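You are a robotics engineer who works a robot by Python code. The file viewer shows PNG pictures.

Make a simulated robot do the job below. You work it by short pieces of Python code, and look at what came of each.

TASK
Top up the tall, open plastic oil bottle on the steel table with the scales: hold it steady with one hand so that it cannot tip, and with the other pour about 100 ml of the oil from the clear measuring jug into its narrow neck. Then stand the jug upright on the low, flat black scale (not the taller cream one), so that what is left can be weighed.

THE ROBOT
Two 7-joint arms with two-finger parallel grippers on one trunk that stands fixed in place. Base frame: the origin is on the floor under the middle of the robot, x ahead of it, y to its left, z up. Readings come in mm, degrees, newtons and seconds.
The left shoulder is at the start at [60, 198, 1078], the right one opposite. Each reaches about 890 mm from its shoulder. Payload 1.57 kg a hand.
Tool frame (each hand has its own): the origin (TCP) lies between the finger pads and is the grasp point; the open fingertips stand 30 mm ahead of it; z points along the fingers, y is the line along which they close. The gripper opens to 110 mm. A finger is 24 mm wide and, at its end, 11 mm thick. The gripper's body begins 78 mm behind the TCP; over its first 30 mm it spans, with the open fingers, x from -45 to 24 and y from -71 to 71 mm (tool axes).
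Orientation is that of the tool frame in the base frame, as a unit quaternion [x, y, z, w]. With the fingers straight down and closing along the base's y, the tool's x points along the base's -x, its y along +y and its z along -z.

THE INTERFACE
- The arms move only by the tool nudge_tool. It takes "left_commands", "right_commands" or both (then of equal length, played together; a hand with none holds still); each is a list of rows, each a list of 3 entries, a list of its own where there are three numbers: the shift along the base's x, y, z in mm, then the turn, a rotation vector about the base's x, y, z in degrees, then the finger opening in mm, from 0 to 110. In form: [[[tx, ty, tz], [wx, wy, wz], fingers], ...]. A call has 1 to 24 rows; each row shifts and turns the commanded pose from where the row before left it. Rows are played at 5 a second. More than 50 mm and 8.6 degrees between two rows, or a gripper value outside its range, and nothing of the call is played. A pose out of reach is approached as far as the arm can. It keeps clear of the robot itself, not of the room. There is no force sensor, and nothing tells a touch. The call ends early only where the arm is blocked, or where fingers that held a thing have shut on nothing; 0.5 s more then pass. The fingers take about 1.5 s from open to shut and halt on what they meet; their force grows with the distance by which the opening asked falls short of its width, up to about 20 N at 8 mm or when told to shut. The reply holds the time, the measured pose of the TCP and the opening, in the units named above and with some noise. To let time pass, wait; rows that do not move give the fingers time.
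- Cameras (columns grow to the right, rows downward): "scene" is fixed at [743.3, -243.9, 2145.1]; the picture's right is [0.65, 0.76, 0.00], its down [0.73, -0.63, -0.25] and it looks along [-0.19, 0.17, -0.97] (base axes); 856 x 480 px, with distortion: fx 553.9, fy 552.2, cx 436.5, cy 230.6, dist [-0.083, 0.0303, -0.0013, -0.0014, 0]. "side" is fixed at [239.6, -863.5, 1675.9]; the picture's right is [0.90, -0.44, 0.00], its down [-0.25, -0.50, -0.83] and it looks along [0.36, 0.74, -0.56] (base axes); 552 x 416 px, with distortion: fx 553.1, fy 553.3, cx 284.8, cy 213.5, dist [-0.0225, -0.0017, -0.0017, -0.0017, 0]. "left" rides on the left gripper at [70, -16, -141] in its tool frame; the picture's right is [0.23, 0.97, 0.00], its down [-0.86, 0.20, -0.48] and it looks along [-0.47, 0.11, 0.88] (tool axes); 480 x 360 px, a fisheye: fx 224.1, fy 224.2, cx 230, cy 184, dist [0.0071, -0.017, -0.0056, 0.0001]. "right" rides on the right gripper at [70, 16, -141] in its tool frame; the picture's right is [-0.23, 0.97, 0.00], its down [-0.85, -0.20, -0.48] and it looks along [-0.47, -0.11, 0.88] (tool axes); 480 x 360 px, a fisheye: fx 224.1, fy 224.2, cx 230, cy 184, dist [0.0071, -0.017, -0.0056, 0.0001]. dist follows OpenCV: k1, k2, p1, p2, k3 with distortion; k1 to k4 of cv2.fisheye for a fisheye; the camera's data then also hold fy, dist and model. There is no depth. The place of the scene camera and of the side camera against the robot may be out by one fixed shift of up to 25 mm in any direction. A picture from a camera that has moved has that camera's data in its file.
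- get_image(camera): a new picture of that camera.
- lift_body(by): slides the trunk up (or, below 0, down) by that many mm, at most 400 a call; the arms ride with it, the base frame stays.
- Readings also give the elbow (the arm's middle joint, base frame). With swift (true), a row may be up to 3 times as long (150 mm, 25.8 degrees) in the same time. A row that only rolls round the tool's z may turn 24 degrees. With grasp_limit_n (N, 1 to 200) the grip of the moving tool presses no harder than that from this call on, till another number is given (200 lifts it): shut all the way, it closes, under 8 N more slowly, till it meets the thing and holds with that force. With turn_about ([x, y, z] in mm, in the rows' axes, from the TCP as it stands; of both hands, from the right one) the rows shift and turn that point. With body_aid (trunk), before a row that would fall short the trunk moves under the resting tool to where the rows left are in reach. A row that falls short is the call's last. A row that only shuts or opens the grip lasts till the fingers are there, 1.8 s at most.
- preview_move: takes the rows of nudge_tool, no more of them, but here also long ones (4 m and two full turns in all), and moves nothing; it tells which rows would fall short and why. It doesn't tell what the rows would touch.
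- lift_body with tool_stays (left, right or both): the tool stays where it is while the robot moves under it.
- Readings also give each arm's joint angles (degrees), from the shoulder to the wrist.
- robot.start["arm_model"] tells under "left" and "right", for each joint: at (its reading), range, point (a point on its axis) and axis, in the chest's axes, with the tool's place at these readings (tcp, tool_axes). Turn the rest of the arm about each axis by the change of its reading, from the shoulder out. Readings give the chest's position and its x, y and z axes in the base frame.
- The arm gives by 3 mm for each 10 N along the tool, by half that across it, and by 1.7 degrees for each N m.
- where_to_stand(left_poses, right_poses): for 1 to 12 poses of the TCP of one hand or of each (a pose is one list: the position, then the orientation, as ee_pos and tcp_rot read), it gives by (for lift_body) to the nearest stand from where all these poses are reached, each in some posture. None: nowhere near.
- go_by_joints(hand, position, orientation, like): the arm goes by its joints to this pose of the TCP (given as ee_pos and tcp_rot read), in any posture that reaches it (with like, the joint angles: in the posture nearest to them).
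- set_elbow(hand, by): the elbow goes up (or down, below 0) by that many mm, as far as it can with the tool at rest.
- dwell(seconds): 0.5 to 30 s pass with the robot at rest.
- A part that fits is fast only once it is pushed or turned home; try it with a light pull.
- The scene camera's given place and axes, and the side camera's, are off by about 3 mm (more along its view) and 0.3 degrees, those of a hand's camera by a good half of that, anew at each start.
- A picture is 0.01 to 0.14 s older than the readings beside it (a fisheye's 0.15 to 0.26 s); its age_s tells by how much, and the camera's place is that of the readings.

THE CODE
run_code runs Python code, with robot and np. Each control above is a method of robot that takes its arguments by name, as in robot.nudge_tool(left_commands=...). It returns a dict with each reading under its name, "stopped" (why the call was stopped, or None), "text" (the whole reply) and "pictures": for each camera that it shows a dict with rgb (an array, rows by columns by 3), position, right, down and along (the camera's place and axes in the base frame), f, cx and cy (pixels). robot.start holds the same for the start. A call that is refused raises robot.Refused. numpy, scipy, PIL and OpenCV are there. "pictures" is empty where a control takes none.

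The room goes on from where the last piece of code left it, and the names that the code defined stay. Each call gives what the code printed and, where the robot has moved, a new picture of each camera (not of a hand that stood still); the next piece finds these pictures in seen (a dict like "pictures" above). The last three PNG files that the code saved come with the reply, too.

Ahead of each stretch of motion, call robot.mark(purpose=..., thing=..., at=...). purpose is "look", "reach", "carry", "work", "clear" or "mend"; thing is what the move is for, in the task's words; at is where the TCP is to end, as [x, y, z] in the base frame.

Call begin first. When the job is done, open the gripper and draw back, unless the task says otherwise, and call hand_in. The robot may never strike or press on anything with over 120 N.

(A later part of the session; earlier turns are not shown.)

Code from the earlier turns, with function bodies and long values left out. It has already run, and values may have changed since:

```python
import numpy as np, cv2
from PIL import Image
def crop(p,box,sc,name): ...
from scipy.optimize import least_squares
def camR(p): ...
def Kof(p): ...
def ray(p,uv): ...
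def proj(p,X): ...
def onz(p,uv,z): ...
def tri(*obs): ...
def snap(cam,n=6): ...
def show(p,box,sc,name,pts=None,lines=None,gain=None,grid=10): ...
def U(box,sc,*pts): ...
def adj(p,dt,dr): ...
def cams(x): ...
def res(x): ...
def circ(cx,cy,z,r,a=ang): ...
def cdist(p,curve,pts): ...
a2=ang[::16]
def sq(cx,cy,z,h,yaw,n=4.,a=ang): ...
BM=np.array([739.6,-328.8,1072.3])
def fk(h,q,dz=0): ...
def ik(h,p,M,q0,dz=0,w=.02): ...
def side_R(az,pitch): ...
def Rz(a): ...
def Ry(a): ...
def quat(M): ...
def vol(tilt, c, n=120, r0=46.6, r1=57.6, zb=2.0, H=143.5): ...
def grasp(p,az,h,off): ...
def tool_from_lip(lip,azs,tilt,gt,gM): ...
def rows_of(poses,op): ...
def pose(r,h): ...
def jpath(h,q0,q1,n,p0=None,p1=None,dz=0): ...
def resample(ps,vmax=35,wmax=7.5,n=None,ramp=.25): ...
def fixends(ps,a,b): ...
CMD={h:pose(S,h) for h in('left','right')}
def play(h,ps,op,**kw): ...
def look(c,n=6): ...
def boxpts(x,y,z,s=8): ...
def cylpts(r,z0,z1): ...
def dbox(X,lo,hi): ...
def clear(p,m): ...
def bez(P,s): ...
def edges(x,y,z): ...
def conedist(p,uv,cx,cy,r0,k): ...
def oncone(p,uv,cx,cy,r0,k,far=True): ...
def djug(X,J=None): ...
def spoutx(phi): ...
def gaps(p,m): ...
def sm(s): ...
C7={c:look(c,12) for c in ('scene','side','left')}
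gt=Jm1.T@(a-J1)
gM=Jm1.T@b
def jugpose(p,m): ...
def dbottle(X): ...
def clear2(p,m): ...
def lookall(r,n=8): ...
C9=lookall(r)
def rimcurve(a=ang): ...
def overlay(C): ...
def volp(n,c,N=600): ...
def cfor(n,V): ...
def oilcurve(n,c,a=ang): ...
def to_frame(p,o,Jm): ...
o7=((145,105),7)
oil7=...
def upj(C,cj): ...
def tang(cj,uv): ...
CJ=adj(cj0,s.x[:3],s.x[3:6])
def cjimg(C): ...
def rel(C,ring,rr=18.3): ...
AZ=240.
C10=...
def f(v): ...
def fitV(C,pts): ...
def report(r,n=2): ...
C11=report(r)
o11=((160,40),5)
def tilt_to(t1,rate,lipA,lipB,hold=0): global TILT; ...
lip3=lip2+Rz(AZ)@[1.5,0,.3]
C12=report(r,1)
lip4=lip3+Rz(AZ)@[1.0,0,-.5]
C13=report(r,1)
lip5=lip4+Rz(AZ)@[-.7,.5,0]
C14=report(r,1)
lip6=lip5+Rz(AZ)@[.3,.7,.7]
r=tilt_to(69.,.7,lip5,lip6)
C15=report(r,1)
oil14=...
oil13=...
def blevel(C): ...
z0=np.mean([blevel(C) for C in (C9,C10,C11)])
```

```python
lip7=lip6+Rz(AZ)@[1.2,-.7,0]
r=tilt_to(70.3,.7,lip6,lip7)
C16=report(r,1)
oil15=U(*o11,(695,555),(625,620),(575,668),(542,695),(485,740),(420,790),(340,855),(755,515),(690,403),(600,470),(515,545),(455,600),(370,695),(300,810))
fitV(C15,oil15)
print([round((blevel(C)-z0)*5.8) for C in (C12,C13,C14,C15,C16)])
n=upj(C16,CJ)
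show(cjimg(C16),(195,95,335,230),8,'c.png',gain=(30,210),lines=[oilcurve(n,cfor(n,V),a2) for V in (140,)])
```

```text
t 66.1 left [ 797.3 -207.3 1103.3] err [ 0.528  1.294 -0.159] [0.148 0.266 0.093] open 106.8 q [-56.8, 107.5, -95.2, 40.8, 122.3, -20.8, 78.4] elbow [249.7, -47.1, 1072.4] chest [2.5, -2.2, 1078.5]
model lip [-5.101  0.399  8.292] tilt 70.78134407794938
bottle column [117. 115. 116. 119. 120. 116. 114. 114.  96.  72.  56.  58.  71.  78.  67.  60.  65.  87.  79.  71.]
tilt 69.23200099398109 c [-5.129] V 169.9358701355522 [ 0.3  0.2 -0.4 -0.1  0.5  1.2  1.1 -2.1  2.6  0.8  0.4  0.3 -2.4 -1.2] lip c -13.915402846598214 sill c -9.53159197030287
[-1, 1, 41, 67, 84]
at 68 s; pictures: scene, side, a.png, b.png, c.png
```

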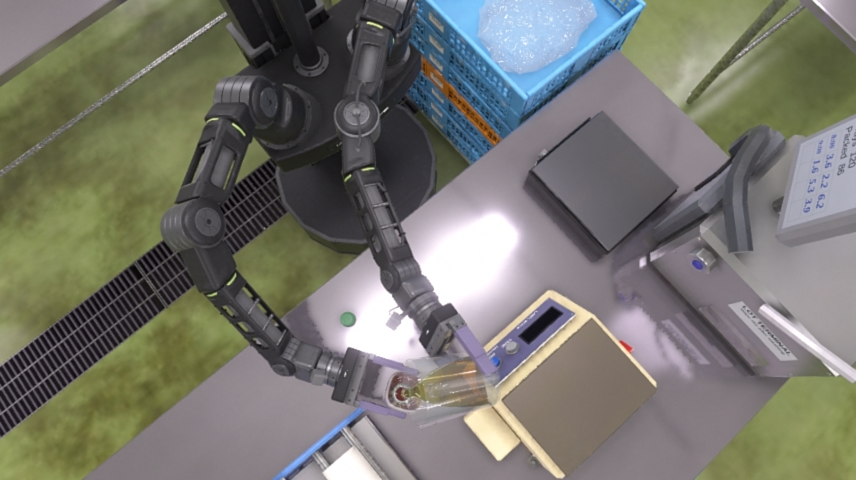

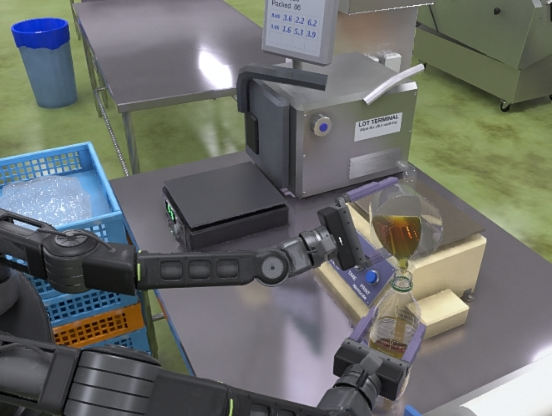

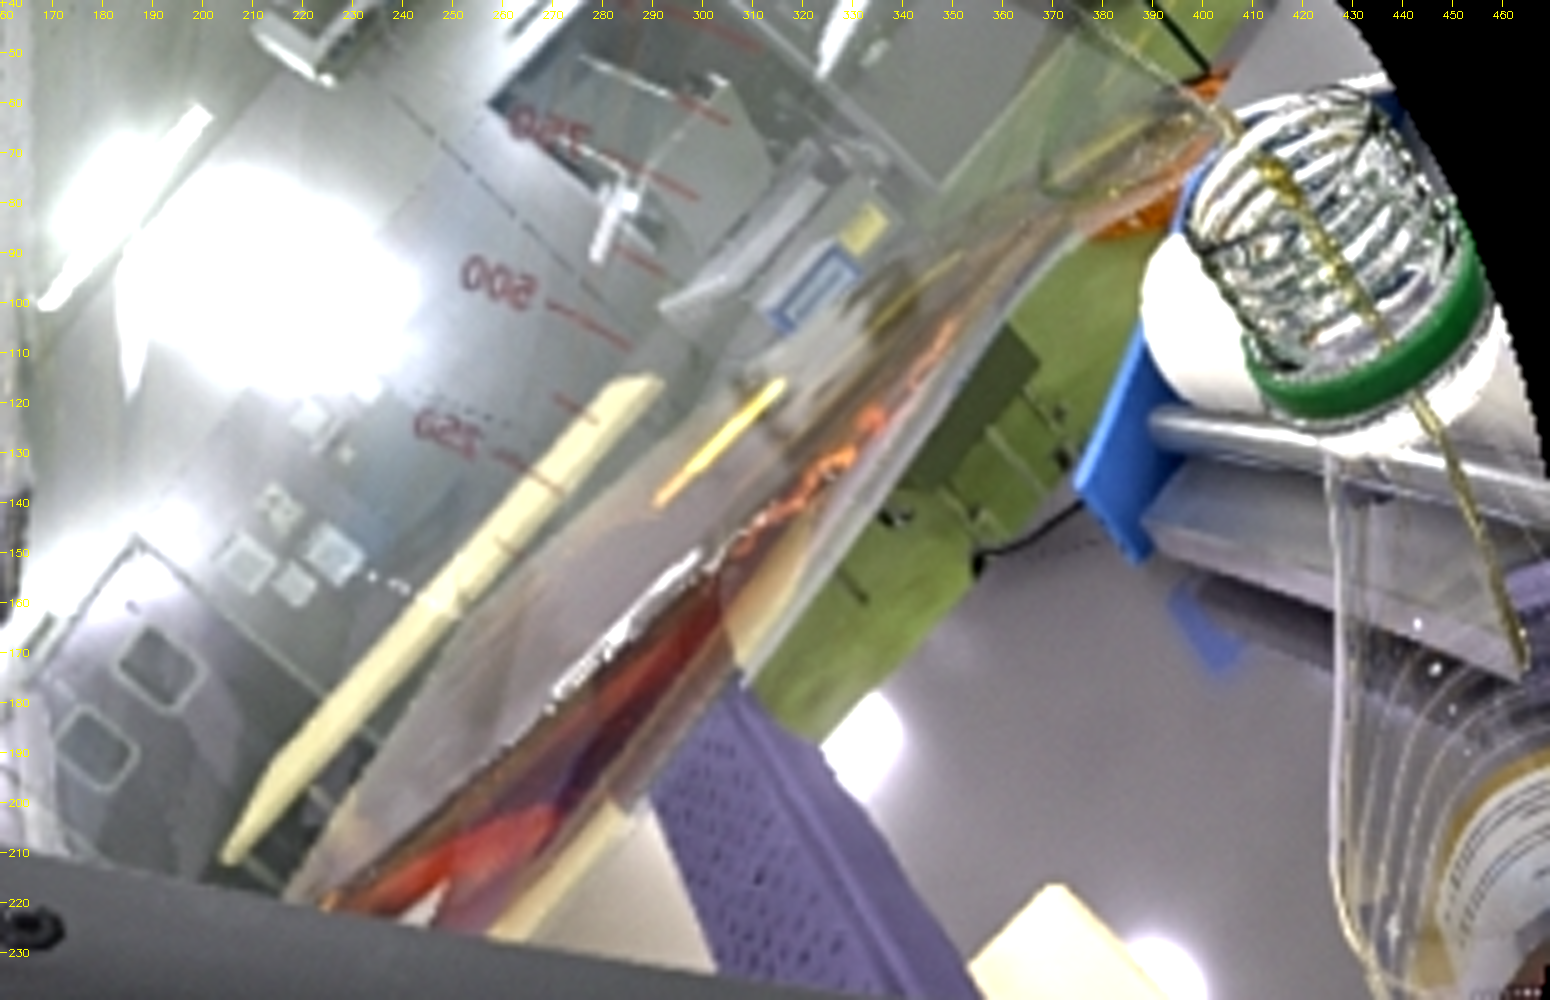

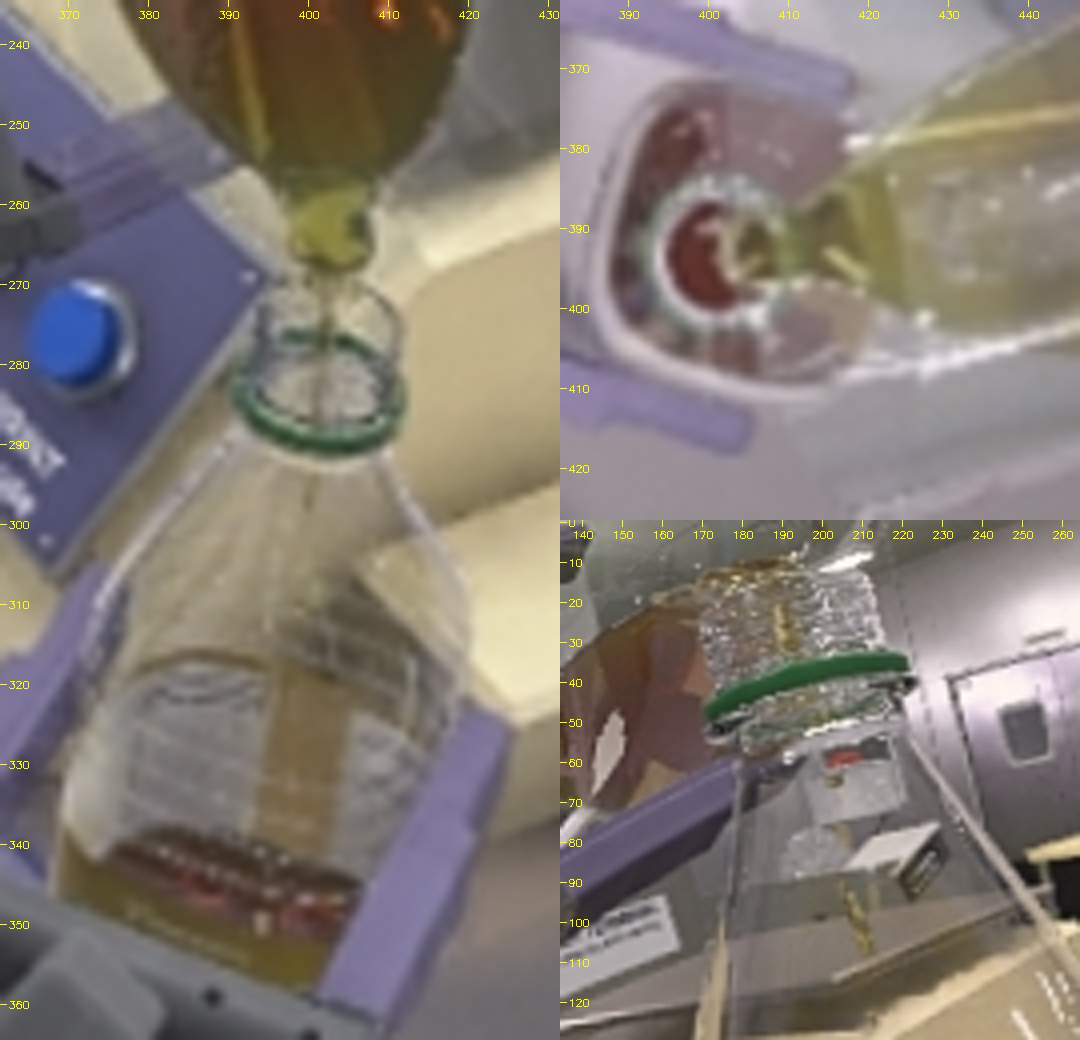

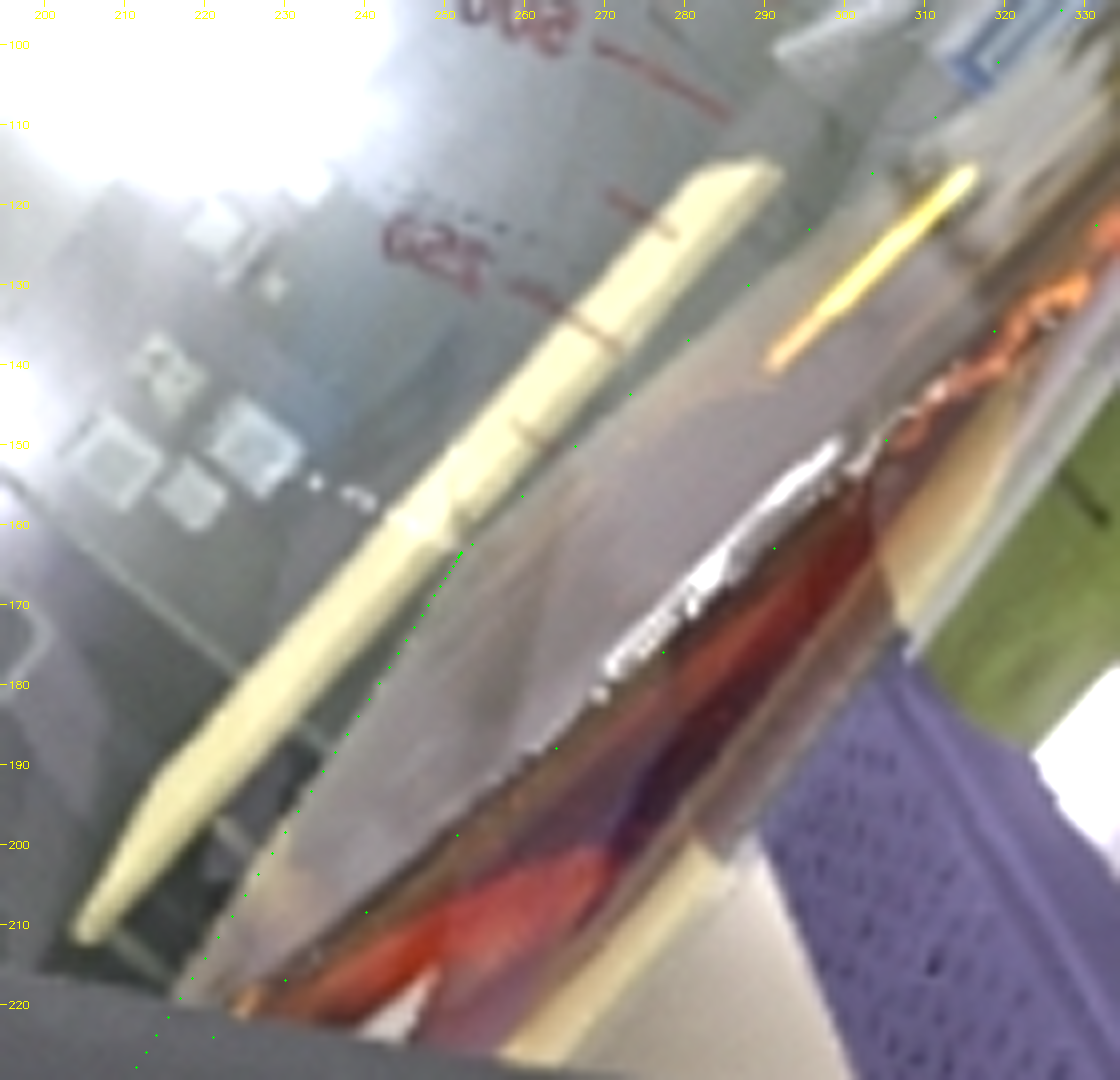

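```python
lip8=lip7+Rz(AZ)@[2,0,1.5]
dense=[tool_from_lip(lip7+(lip8-lip7)*sm(s*2),AZ,70.3+(58-70.3)*s,gt,gM) for s in np.linspace(0,1,21)]
ps=resample(dense,vmax=10,wmax=1.6,ramp=.3)
robot.mark(purpose='work',thing='measuring jug',at=[float(x) for x in ps[-1][0]])
r=play('left',[ps[0]]*3+ps,0);TILT=58.
C17=report(r,6)
oil16=U(*o11,(710,562),(760,518),(625,632),(552,708),(505,755),(430,820),(360,875),(640,460),(560,530),(480,605),(400,720),(345,805),(305,865))
fitV(C16,oil16)
print([round((blevel(C)-z0)*5.8) for C in (C15,C16,C17)])
n=upj(C17,CJ)
show(cjimg(C17),(185,95,355,230),7,'c.png',gain=(30,210),lines=[oilcurve(n,cfor(n,V),a2) for V in (140,)])
```

```text
t 71.4 left [ 797.4 -207.7 1076.3] err [ 0.694  1.01  -0.66 ] [ 0.301  0.229 -0.117] open 106.8 q [-57.2, 105.0, -87.4, 39.8, 126.6, -21.3, 78.5] elbow [252.4, -46.9, 1080.8] chest [2.4, -2.2, 1078.5]
model lip [-2.886  0.36   8.939] tilt 58.54106915341367
bottle column [119. 117. 118. 121. 123. 119.  83.  70.  81.  77.  61.  63.  76.  83.  75.  66.  60.  68.  71.  69.]
tilt 70.78134407794938 c [-9.396] V 143.83850090081376 [ 0.2 -0.5  1.9  0.6 -0.2 -0.1  0.4  1.2  0.6  0.4  0.4  0.2 -0.1] lip c -18.200083704857516 sill c -13.093866684629559
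[67, 84, 117]
at 72 s; pictures: scene, left, side, a.png, b.png, c.png
```

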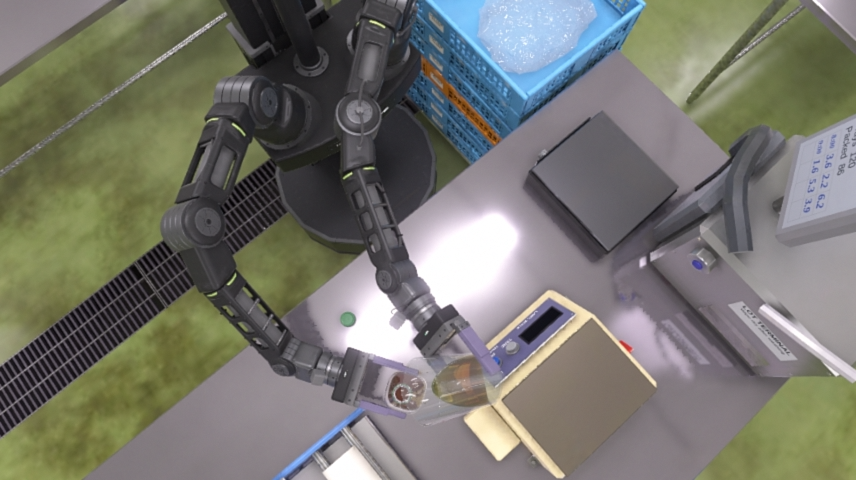

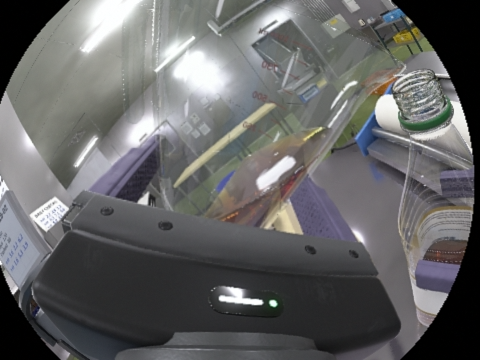

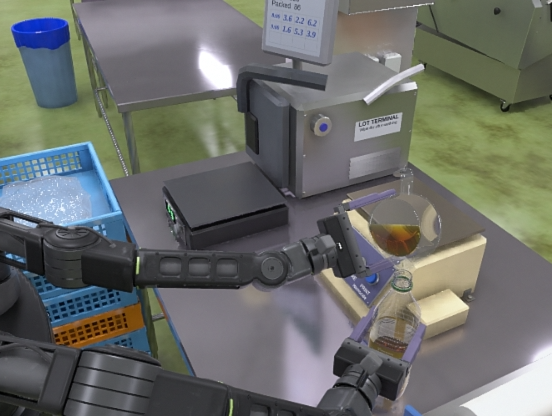

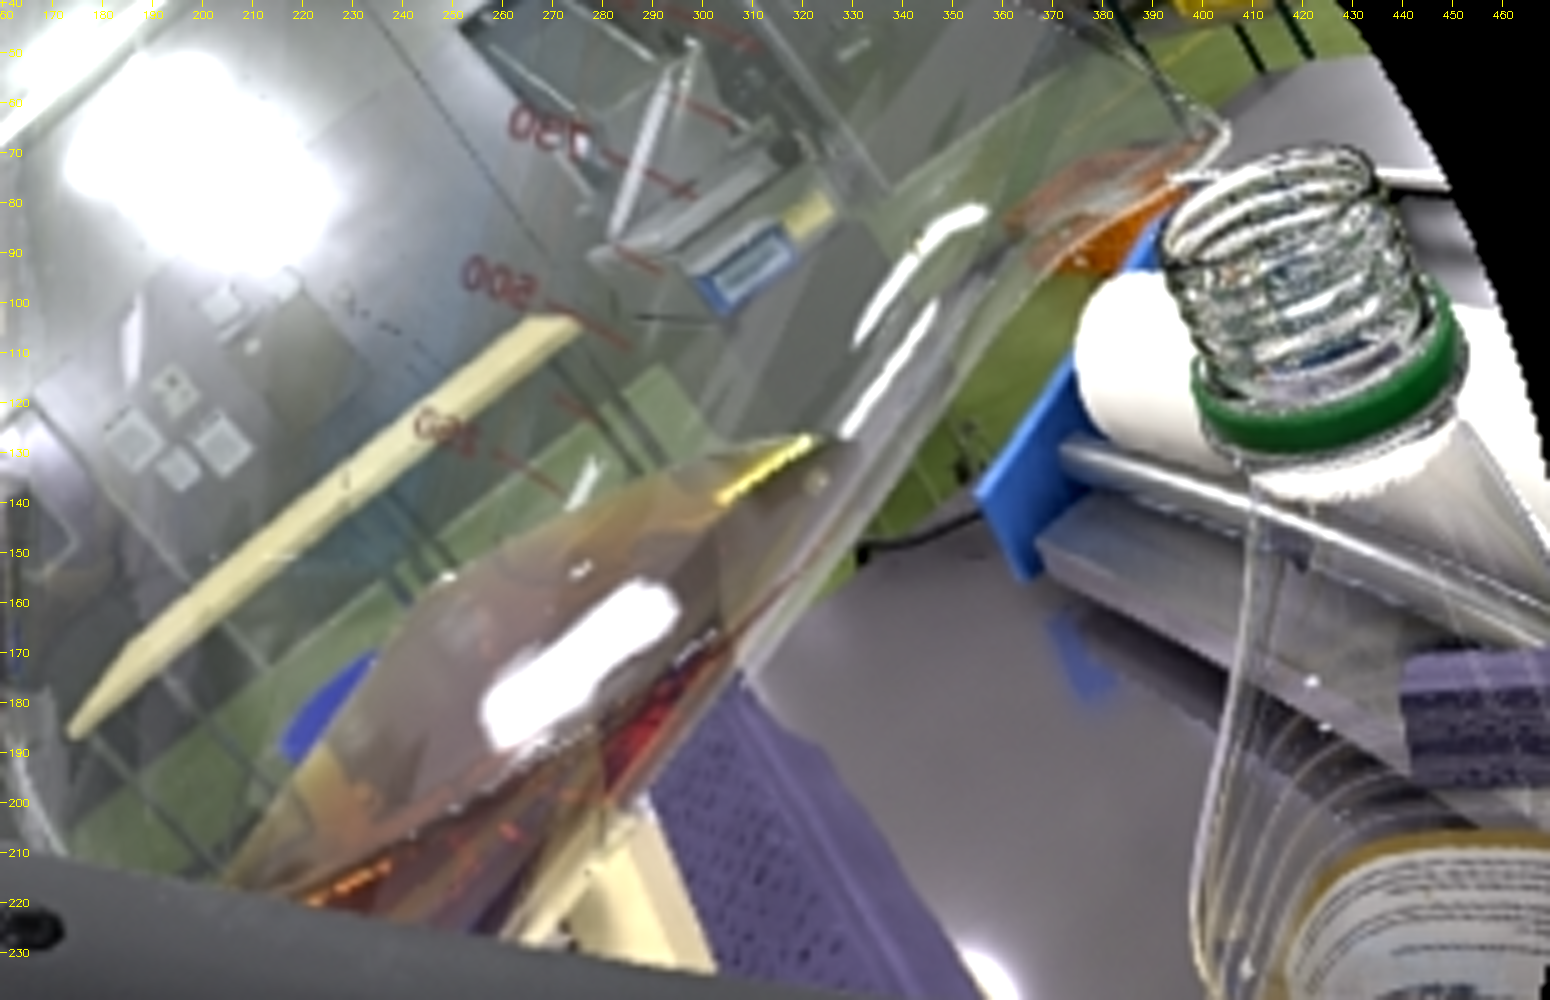

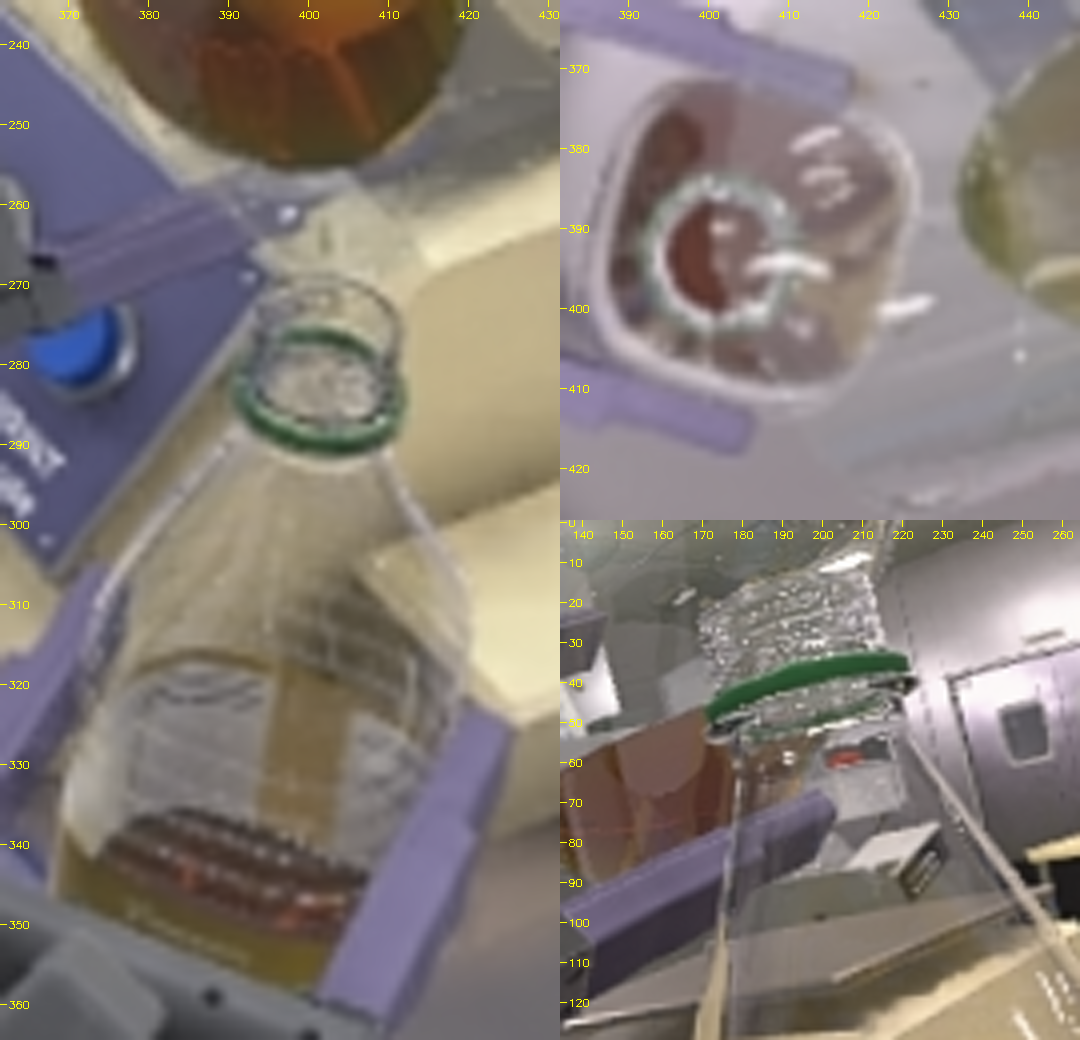

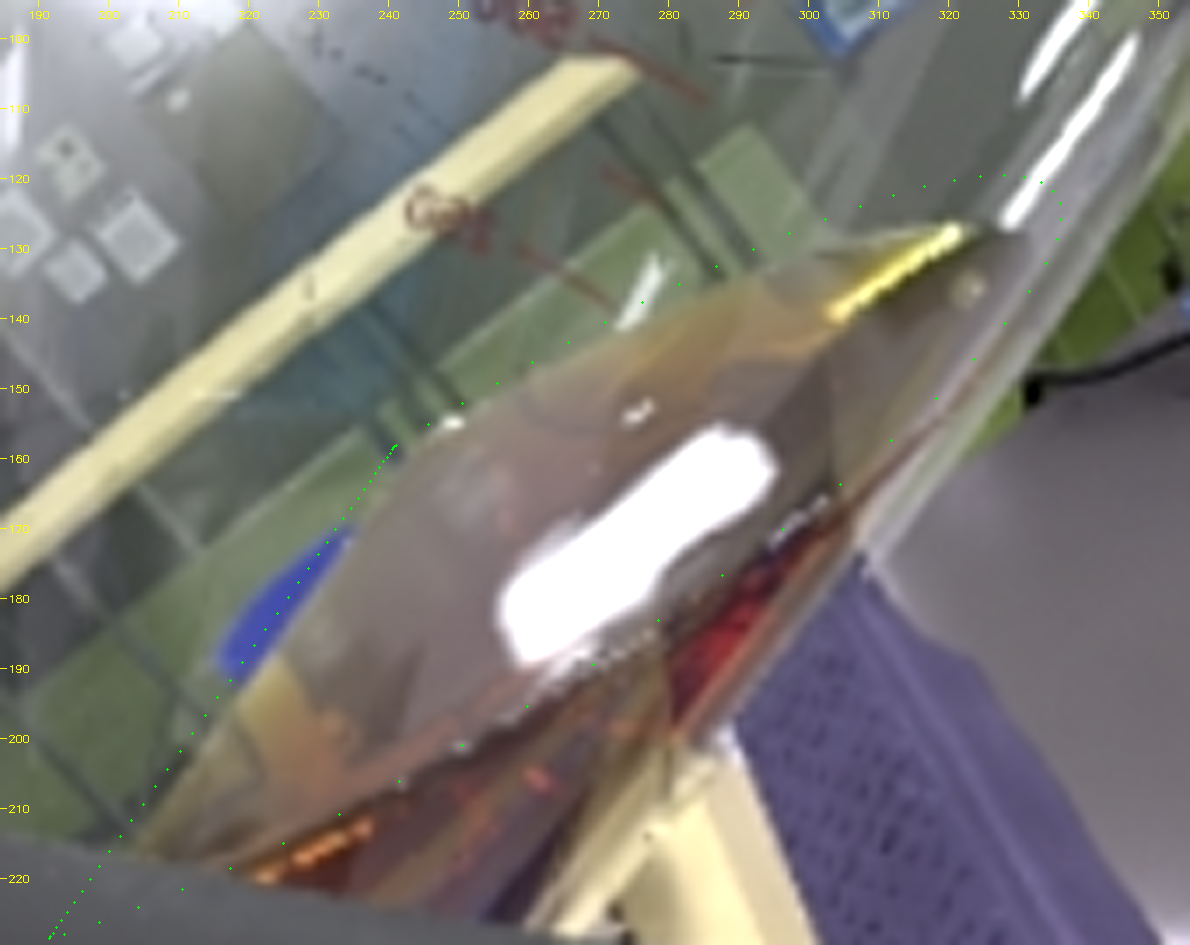

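```python
o17=((185,95),7)
oil17=U(*o17,(452,423),(560,362),(660,312),(780,262),(900,232),(1000,228),(1032,255),(800,518),(655,628),(575,668),(460,747),(330,820),(360,520),(290,635),(200,765))
fitV(C17,oil17)
A=show(C10['left'],(395,195,480,275),8,'a.png',gain=(30,200));B=show(look('left'),(395,195,480,275),8,'a.png',gain=(30,200))
Image.fromarray(np.hstack([A,B])).save('a.png')
SC=np.array([662,352,878.]); AZS=242.
def tool_from_base(o,az): return o+Rz(az)@gt,Rz(az)@gM
pS,mS=tool_from_base(SC,AZS); pH=pS+[0,0,28]
p0=CMD['left'][0]
dense=[(bez([p0,p0+[8,55,18],[735,90,1090],pH+[0,-15,130],pH],s),Rz(AZ+(AZS-AZ)*s)@Ry(58*(1-np.clip(s/.55,0,1))**1.5)@gM) for s in np.linspace(0,1,101)]
pD=resample(dense,vmax=34,wmax=6.5,ramp=.18)
print(len(pD)-1)
for p,m in pD[:8]+pD[8::2]: print(p.round(),clear2(p,m))
hzS=Rz(AZS+111)[:,0]
print(robot.preview_move(left_commands=rows_of(pD[::2]+[pD[-1],(pS,mS),(pS-60*hzS+[0,0,10],mS),(pS-110*hzS+[0,0,70],mS)],0))['text'])
qq=np.array(r['left_joint angles'])
for p,m in pD[::2]+[(pS,mS)]: qq,e=ik('left',p,m,qq);print(qq.round(),round(e,1),fk('left',qq)[2][3].round())
```

```text
tilt 58.54106915341367 c [-0.114] V 125.02124003031 [-0.3 -0.3 -0.1  0.4  1.7  2.3  0.6  1.6  1.6  3.2  2.3  2.2 -0.3  0.8  0.7] lip c 15.785358834751506 sill c 15.120348745070281
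26
[ 797. -209. 1077.] {'lip': array([ 1.,  1., 10.]), 'hand_b': 32, 'jug_b': np.float64(8.7), 'right': 41, 'cream': 61, 'scale': 396}
[ 797. -208. 1077.] {'lip': array([ 1.,  2., 11.]), 'hand_b': 32, 'jug_b': np.float64(9.3), 'right': 41, 'cream': 61, 'scale': 396}
[ 797. -206. 1078.] {'lip': array([ 2.,  4., 15.]), 'hand_b': 35, 'jug_b': np.float64(13.3), 'right': 43, 'cream': 62, 'scale': 396}
[ 797. -200. 1079.] {'lip': array([ 2., 11., 24.]), 'hand_b': 41, 'jug_b': np.float64(22.6), 'right': 49, 'cream': 63, 'scale': 395}
[ 797. -189. 1081.] {'lip': array([ 3., 24., 38.]), 'hand_b': 54, 'jug_b': np.float64(37.7), 'right': 59, 'cream': 64, 'scale': 391}
[ 795. -171. 1083.] {'lip': array([ 3., 45., 54.]), 'hand_b': 72, 'jug_b': np.float64(60.1), 'right': 73, 'cream': 65, 'scale': 380}
[ 791. -149. 1085.] {'lip': array([ 3., 72., 69.]), 'hand_b': 94, 'jug_b': np.float64(87.5), 'right': 92, 'cream': 69, 'scale': 365}
[ 786. -122. 1086.] {'lip': array([  1., 104.,  82.]), 'hand_b': 122, 'jug_b': np.float64(120.1), 'right': 116, 'cream': 77, 'scale': 345}
[ 779.  -90. 1086.] {'lip': array([ -2., 143.,  94.]), 'hand_b': 149, 'jug_b': np.float64(157.1), 'right': 145, 'cream': 81, 'scale': 319}
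[ 762.  -27. 1085.] {'lip': array([-11., 219., 109.]), 'hand_b': 204, 'jug_b': np.float64(223.8), 'right': 197, 'cream': 87, 'scale': 270}
[ 745.   36. 1080.] {'lip': array([-22., 294., 115.]), 'hand_b': 259, 'jug_b': np.float64(279.7), 'right': 249, 'cream': 89, 'scale': 221}
[ 727.   99. 1073.] {'lip': array([-36., 364., 114.]), 'hand_b': 317, 'jug_b': np.float64(337.5), 'right': 303, 'cream': 94, 'scale': 180}
[ 708.  161. 1063.] {'lip': array([-53., 428., 104.]), 'hand_b': 376, 'jug_b': np.float64(397.5), 'right': 360, 'cream': 115, 'scale': 153}
[ 689.  222. 1047.] {'lip': array([-72., 489.,  89.]), 'hand_b': 436, 'jug_b': np.float64(457.7), 'right': 417, 'cream': 140, 'scale': 137}
[ 671.  281. 1023.] {'lip': array([-90., 547.,  65.]), 'hand_b': 494, 'jug_b': np.float64(515.8), 'right': 474, 'cream': 173, 'scale': 114}
[655. 331. 985.] {'lip': array([-105.,  597.,   26.]), 'hand_b': 544, 'jug_b': np.float64(564.5), 'right': 522, 'cream': 211, 'scale': 75}
[650. 351. 945.] {'lip': array([-110.,  618.,  -14.]), 'hand_b': 564, 'jug_b': np.float64(582.3), 'right': 543, 'cream': 224, 'scale': 35}
[650. 353. 936.] {'lip': array([-110.,  619.,  -23.]), 'hand_b': 566, 'jug_b': np.float64(583.2), 'right': 544, 'cream': 225, 'scale': 26}
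every row is in reach
[-56. 105. -86.  37. 127. -23.  76.] 0.0 [ 258.  -41. 1079.]
[-56. 104. -86.  38. 128. -22.  77.] 0.0 [ 256.  -42. 1083.]
[-60. 101. -84.  46. 130. -17.  81.] 0.0 [ 244.  -51. 1100.]
[-65.  98. -86.  60. 135.  -6.  88.] 0.0 [ 221.  -63. 1123.]
[-69.  95. -88.  75. 141.   9.  91.] 0.0 [ 202.  -70. 1144.]
[-71.  91. -89.  88. 144.  21.  91.] 0.0 [ 196.  -66. 1169.]
[-70.  86. -89.  98. 145.  32.  90.] 0.0 [ 199.  -55. 1193.]
[-67.  82. -91. 106. 145.  42.  88.] 0.0 [ 211.  -39. 1210.]
[-63.  80. -93. 111. 146.  51.  83.] 0.0 [ 230.  -22. 1215.]
[-57.  79. -94. 115. 147.  61.  78.] 0.0 [ 256.   -0. 1215.]
[-48.  78. -93. 117. 149.  69.  73.] 0.0 [ 287.   31. 1208.]
[-39.  79. -90. 117. 152.  77.  68.] 0.0 [ 319.   66. 1188.]
[-33.  82. -86. 115. 156.  80.  65.] 0.0 [ 336.   86. 1164.]
[-32.  82. -85. 115. 157.  80.  64.] 0.0 [ 339.   89. 1160.]
[-29.  83. -81. 113. 159.  80.  61.] 0.0 [ 345.   97. 1149.]
at 72 s; pictures: scene, side, a.png
```

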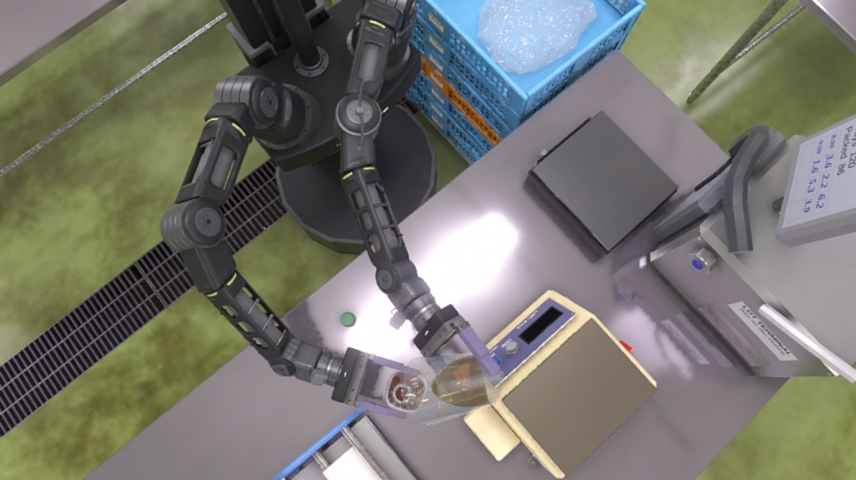

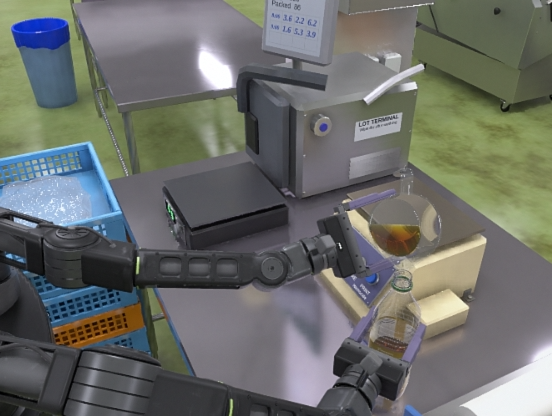

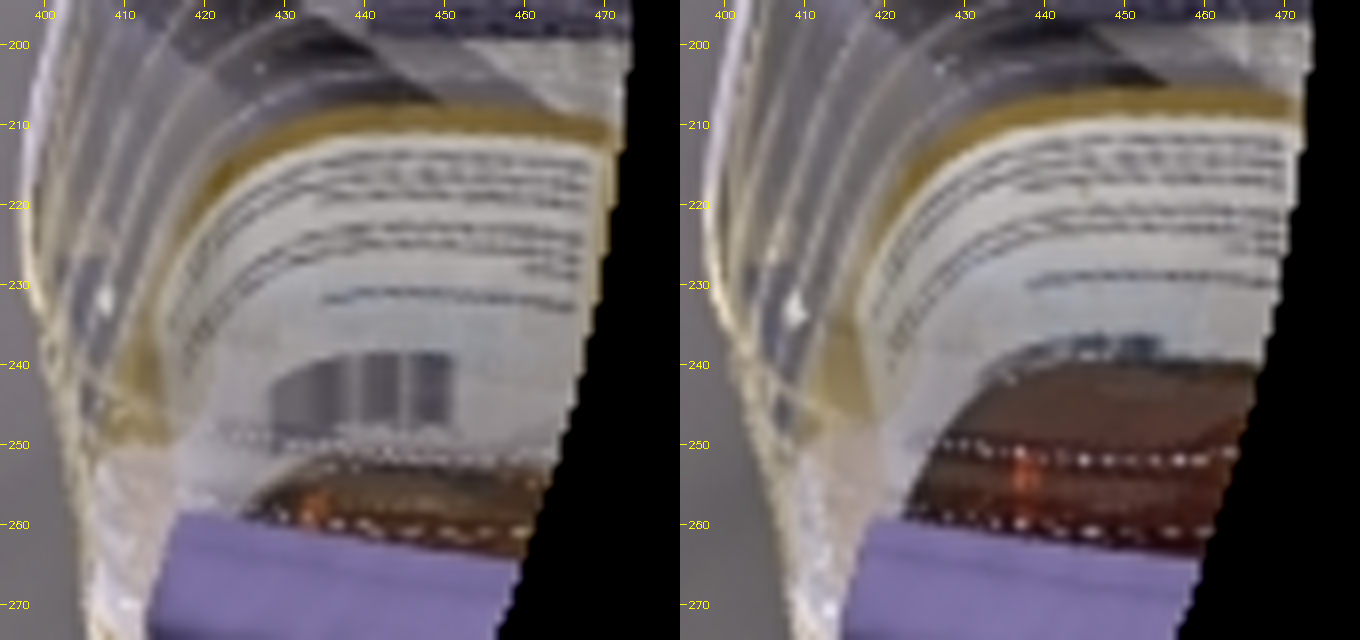

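```python
SC=np.array([668,352,878.]); AZS=254.
pS,mS=tool_from_base(SC,AZS); pH=pS+[0,0,28]
dense=[(bez([p0,p0+[8,55,18],[735,90,1085],pH+[0,-15,115],pH],s),Rz(AZ+(AZS-AZ)*sm((s-.2)/.8))@Ry(58*(1-np.clip(s/.6,0,1))**1.5)@gM) for s in np.linspace(0,1,101)]
pD=resample(dense,vmax=34,wmax=6.5,ramp=.18,n=24)
hzS=Rz(AZS+111)[:,0]
rw=rows_of(pD,0);print(max(np.linalg.norm(x[0]) for x in rw),max(np.linalg.norm(x[1]) for x in rw))
pv=robot.preview_move(left_commands=rows_of(pD[::2]+[(pS,mS),(pS-60*hzS+[0,0,10],mS),(pS-110*hzS+[0,0,70],mS)],0))['text'];print(pv)
pv2=robot.preview_move(left_commands=rw)['text'];print(pv2)
if 'every row' in pv and 'every row' in pv2:
    robot.mark(purpose='carry',thing='measuring jug to the black scale',at=[float(x) for x in pS])
    r=play('left',pD,0)
    C18=lookall(r)
    o,Jm=jugpose(*C18['pose']);print(o,Jm[:,2],upj(C18,CJ))
    L=overlay(C18)[:2]
    cor=np.array([[537,231.2,878],[536.5,479.9,878],[804,479.8,878],[803,232.9,878]])
    show(C18['left'],(60,0,440,250),4,'a.png',gain=(10,170),pts=cor)
    show(C18['side'],(130,90,310,260),6,'b.png',gain=(0,200),lines=L,pts=cor)
    show(C18['left'],(145,105,325,235),7,'c.png',gain=(20,150))
```

```text
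34.55967424891472 6.607140867081242
every row is in reach
every row is in reach
t 77.5 left [656.1 351.5 933.9] err [ 0.19   1.429 -1.8  ] [-0.158  0.03  -0.101] open 106.8 q [-38.8, 79.2, -81.0, 117.9, 163.9, 64.5, 61.9] elbow [320.7, 63.0, 1183.5] chest [1.9, -2.0, 1078.3]
[668.178 353.325 904.189] [0.001 0.003 1.   ] [-0.003 -0.02   1.   ]
at 78 s; pictures: scene, left, side, a.png, b.png, c.png
```

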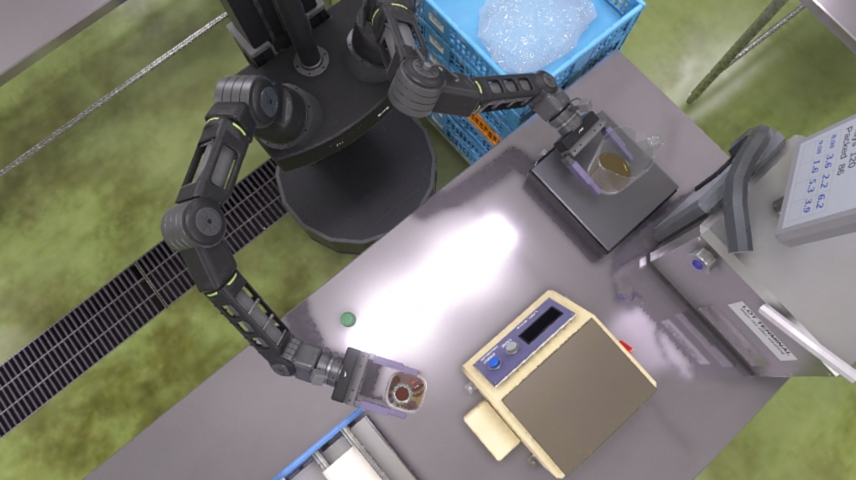

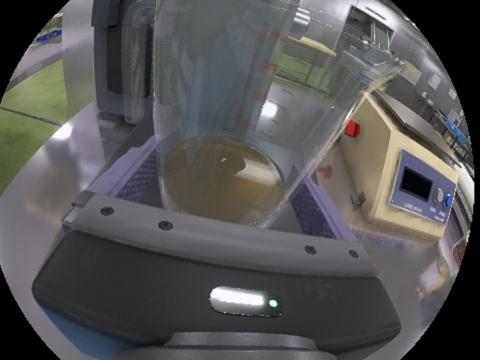

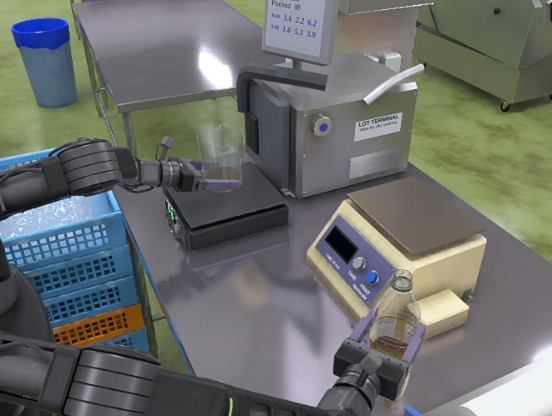

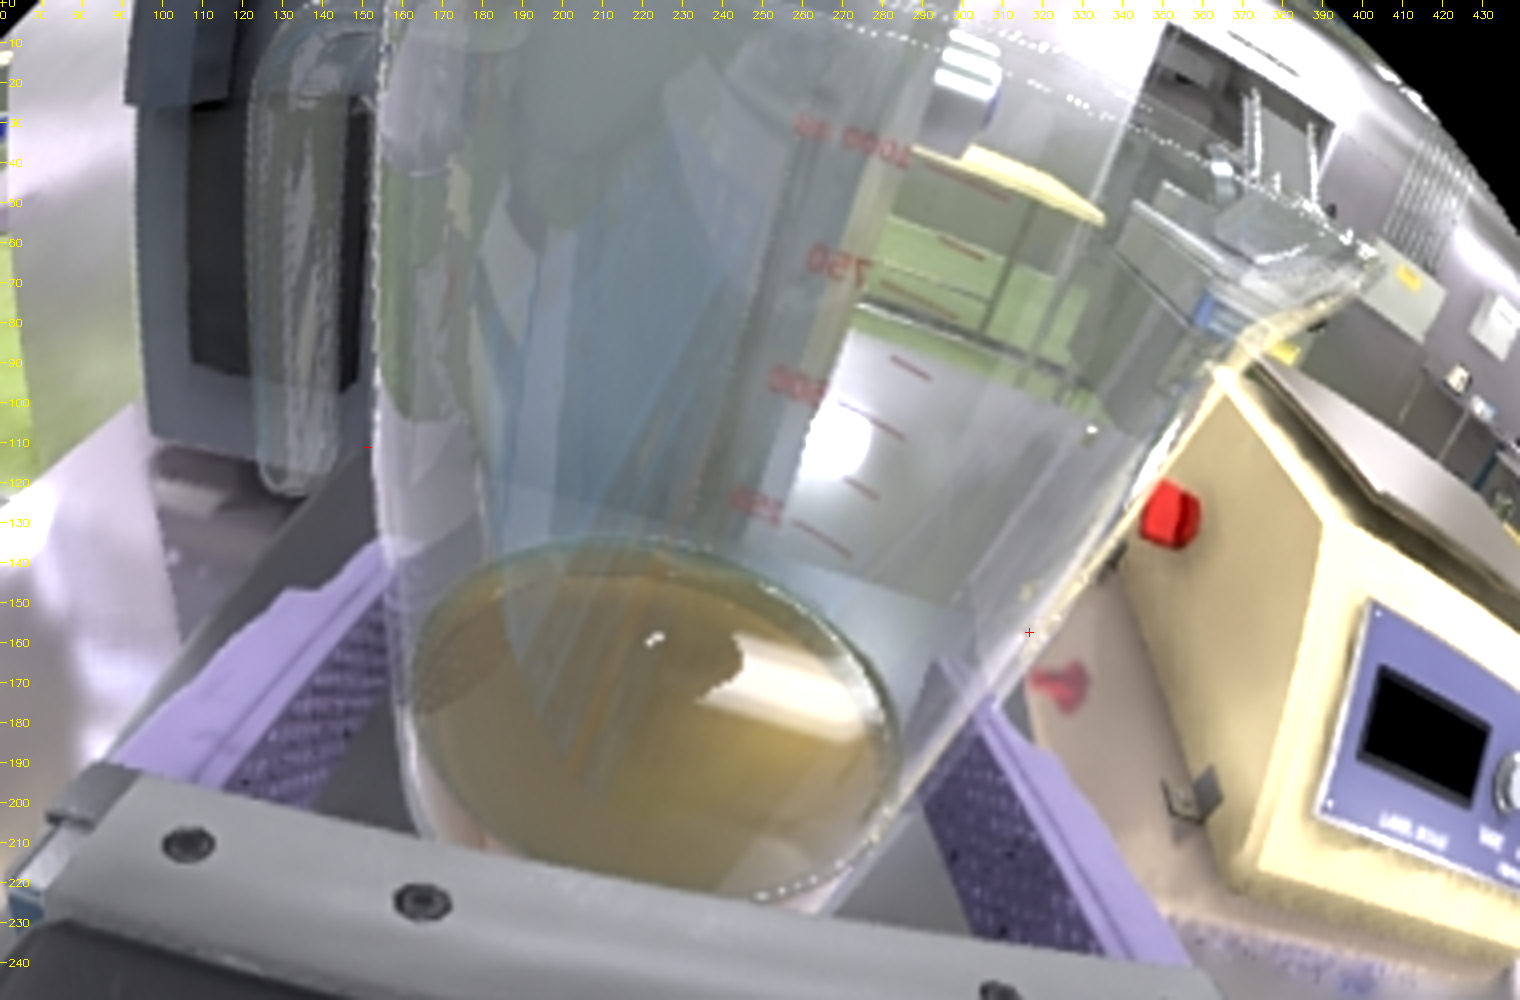

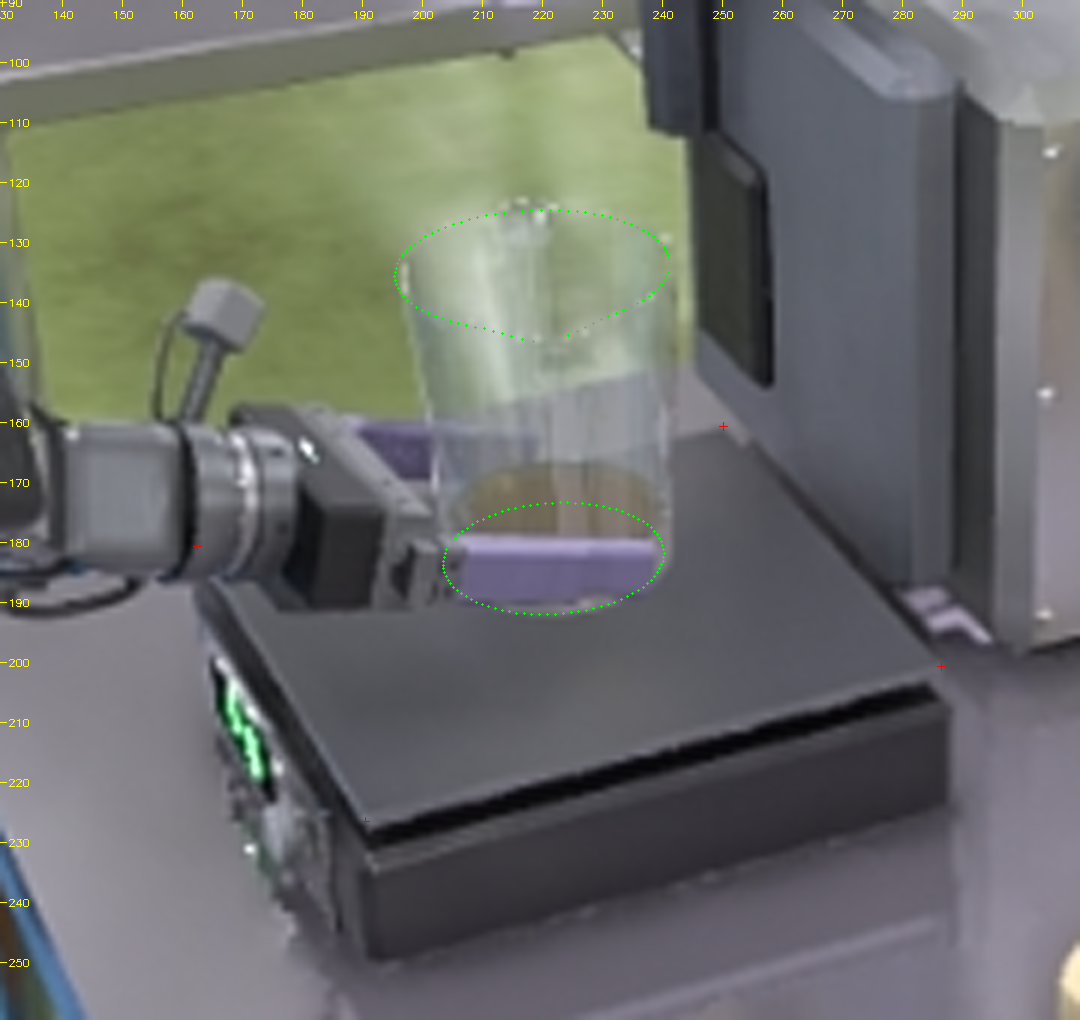

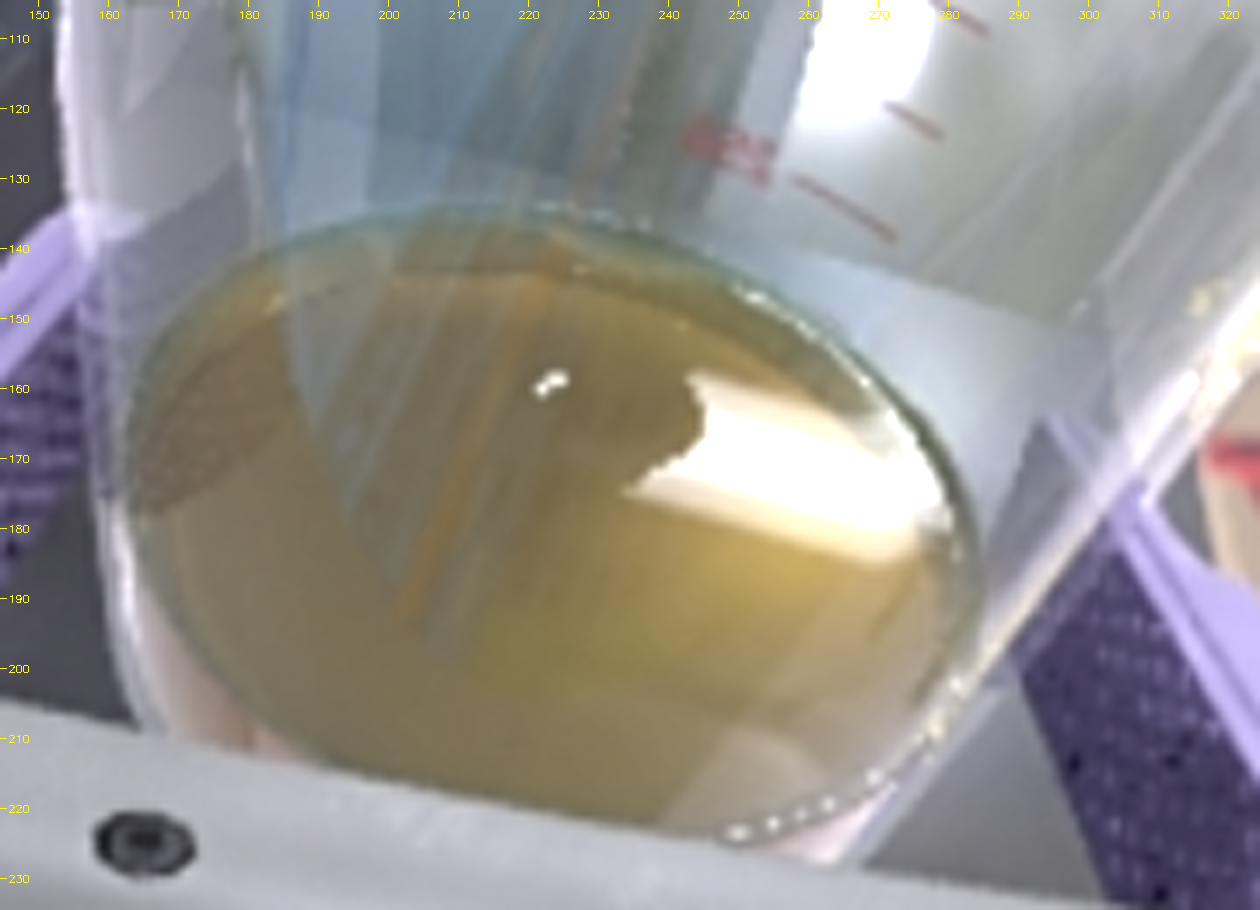

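```python
oil18=U(*o7,(480,205),(380,215),(280,247),(200,302),(150,370),(126,460),(575,211),(645,224),(755,295),(805,325),(865,380),(930,425),(975,520),(985,590),(955,682),(875,776),(828,804),(773,824),(738,833),(200,660),(290,745)))
fitV(C18,oil18);fitV(C7,oil7)
p0,m0=CMD['left']
dz=-np.cumsum([0,2,5,6,5,3.5,2.5,1.6,1.1,.7,.3])
ps=[(p0+[0,0,d],m0) for d in dz]
pv=robot.preview_move(left_commands=rows_of(ps+[(ps[-1][0]-50*hzS,m0),(ps[-1][0]-110*hzS+[0,0,60],m0)],0))['text'];print(pv,dz[-1])
if 'every row' in pv:
    robot.mark(purpose='carry',thing='measuring jug to the black scale',at=[float(x) for x in pS])
    r=play('left',ps,0)
    C19=lookall(r)
    o,Jm=jugpose(*C19['pose']);print(o,Jm[:,2])
    A=show(C18['left'],(240,20,420,150),5,'a.png',gain=(10,170));B=show(C19['left'],(240,20,420,150),5,'a.png',gain=(10,170))
    Image.fromarray(np.vstack([A,B])).save('a.png')
    A=show(C18['side'],(150,150,260,255),6,'b.png',gain=(0,200));B=show(C19['side'],(150,150,260,255),6,'b.png',gain=(0,200))
    Image.fromarray(np.hstack([A,B])).save('b.png')
```

```text
Traceback (most recent call last):
  File "code45", line 2
    oil18=U(*o7,(480,205),(380,215),(280,247),(200,302),(150,370),(126,460),(575,211),(645,224),(755,295),(805,325),(865,380),(930,425),(975,520),(985,590),(955,682),(875,776),(828,804),(773,824),(738,833),(200,660),(290,745)))
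                                                                                                                                                                                                                                  ^
SyntaxError: unmatched ')'
at 78 s; pictures: none, as the robot has not moved
```

```python
oil18=U(*o7,(480,205),(380,215),(280,247),(200,302),(150,370),(126,460),(575,211),(645,224),(755,295),(805,325),(865,380),(930,425),(975,520),(985,590),(955,682),(875,776),(828,804),(773,824),(738,833),(200,660),(290,745))
fitV(C18,oil18);fitV(C7,oil7)
p0,m0=CMD['left']
dz=-np.cumsum([0,2,5,6,5,3.5,2.5,1.6,1.1,.7,.3])
ps=[(p0+[0,0,d],m0) for d in dz]
pv=robot.preview_move(left_commands=rows_of(ps+[(ps[-1][0]-50*hzS,m0),(ps[-1][0]-110*hzS+[0,0,60],m0)],0))['text'];print(pv,dz[-1])
if 'every row' in pv:
    robot.mark(purpose='carry',thing='measuring jug to the black scale',at=[float(x) for x in pS])
    r=play('left',ps,0)
    C19=lookall(r)
    o,Jm=jugpose(*C19['pose']);print(o,Jm[:,2])
    A=show(C18['left'],(240,20,420,150),5,'a.png',gain=(10,170));B=show(C19['left'],(240,20,420,150),5,'a.png',gain=(10,170))
    Image.fromarray(np.vstack([A,B])).save('a.png')
    A=show(C18['side'],(150,150,260,255),6,'b.png',gain=(0,200));B=show(C19['side'],(150,150,260,255),6,'b.png',gain=(0,200))
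    Image.fromarray(np.hstack([A,B])).save('b.png')
```

```text
tilt 0.8840146570493965 c [20.513] V 133.81986771984222 [-0.5 -0.2 -0.   0.3  0.7  0.7 -1.  -1.5  1.9  1.8  2.5 -0.4 -0.1  0.   1.5  1.4  1.4  1.5  1.5  0.5  0.2] lip c 143.3003570800008 sill c 119.83898179808548
tilt 1.1618161440241288 c [35.327] V 246.76969547135326 [-0.5 -0.3  0.1  0.1 -0.3 -0.2 -0.4 -0.4  0.7 -0.1  0.  -0.3 -0.8 -0.8 -0.8  1.7  0.2 -0.5  0.  -0.4] lip c 143.07335896781413 sill c 119.65612815736694
every row is in reach -27.700000000000003
t 79.8 left [655.8 352.  907. ] err [-0.11   1.929 -1.   ] [-0.109 -0.128 -0.352] open 106.8 q [-30.1, 63.0, -65.3, 116.8, 163.9, 61.0, 39.9] elbow [319.5, 136.8, 1236.9] chest [1.8, -1.9, 1077.9]
[667.968 353.798 877.324] [-0.002  0.002  1.   ]
at 80 s; pictures: scene, right, left, side, a.png, b.png
```

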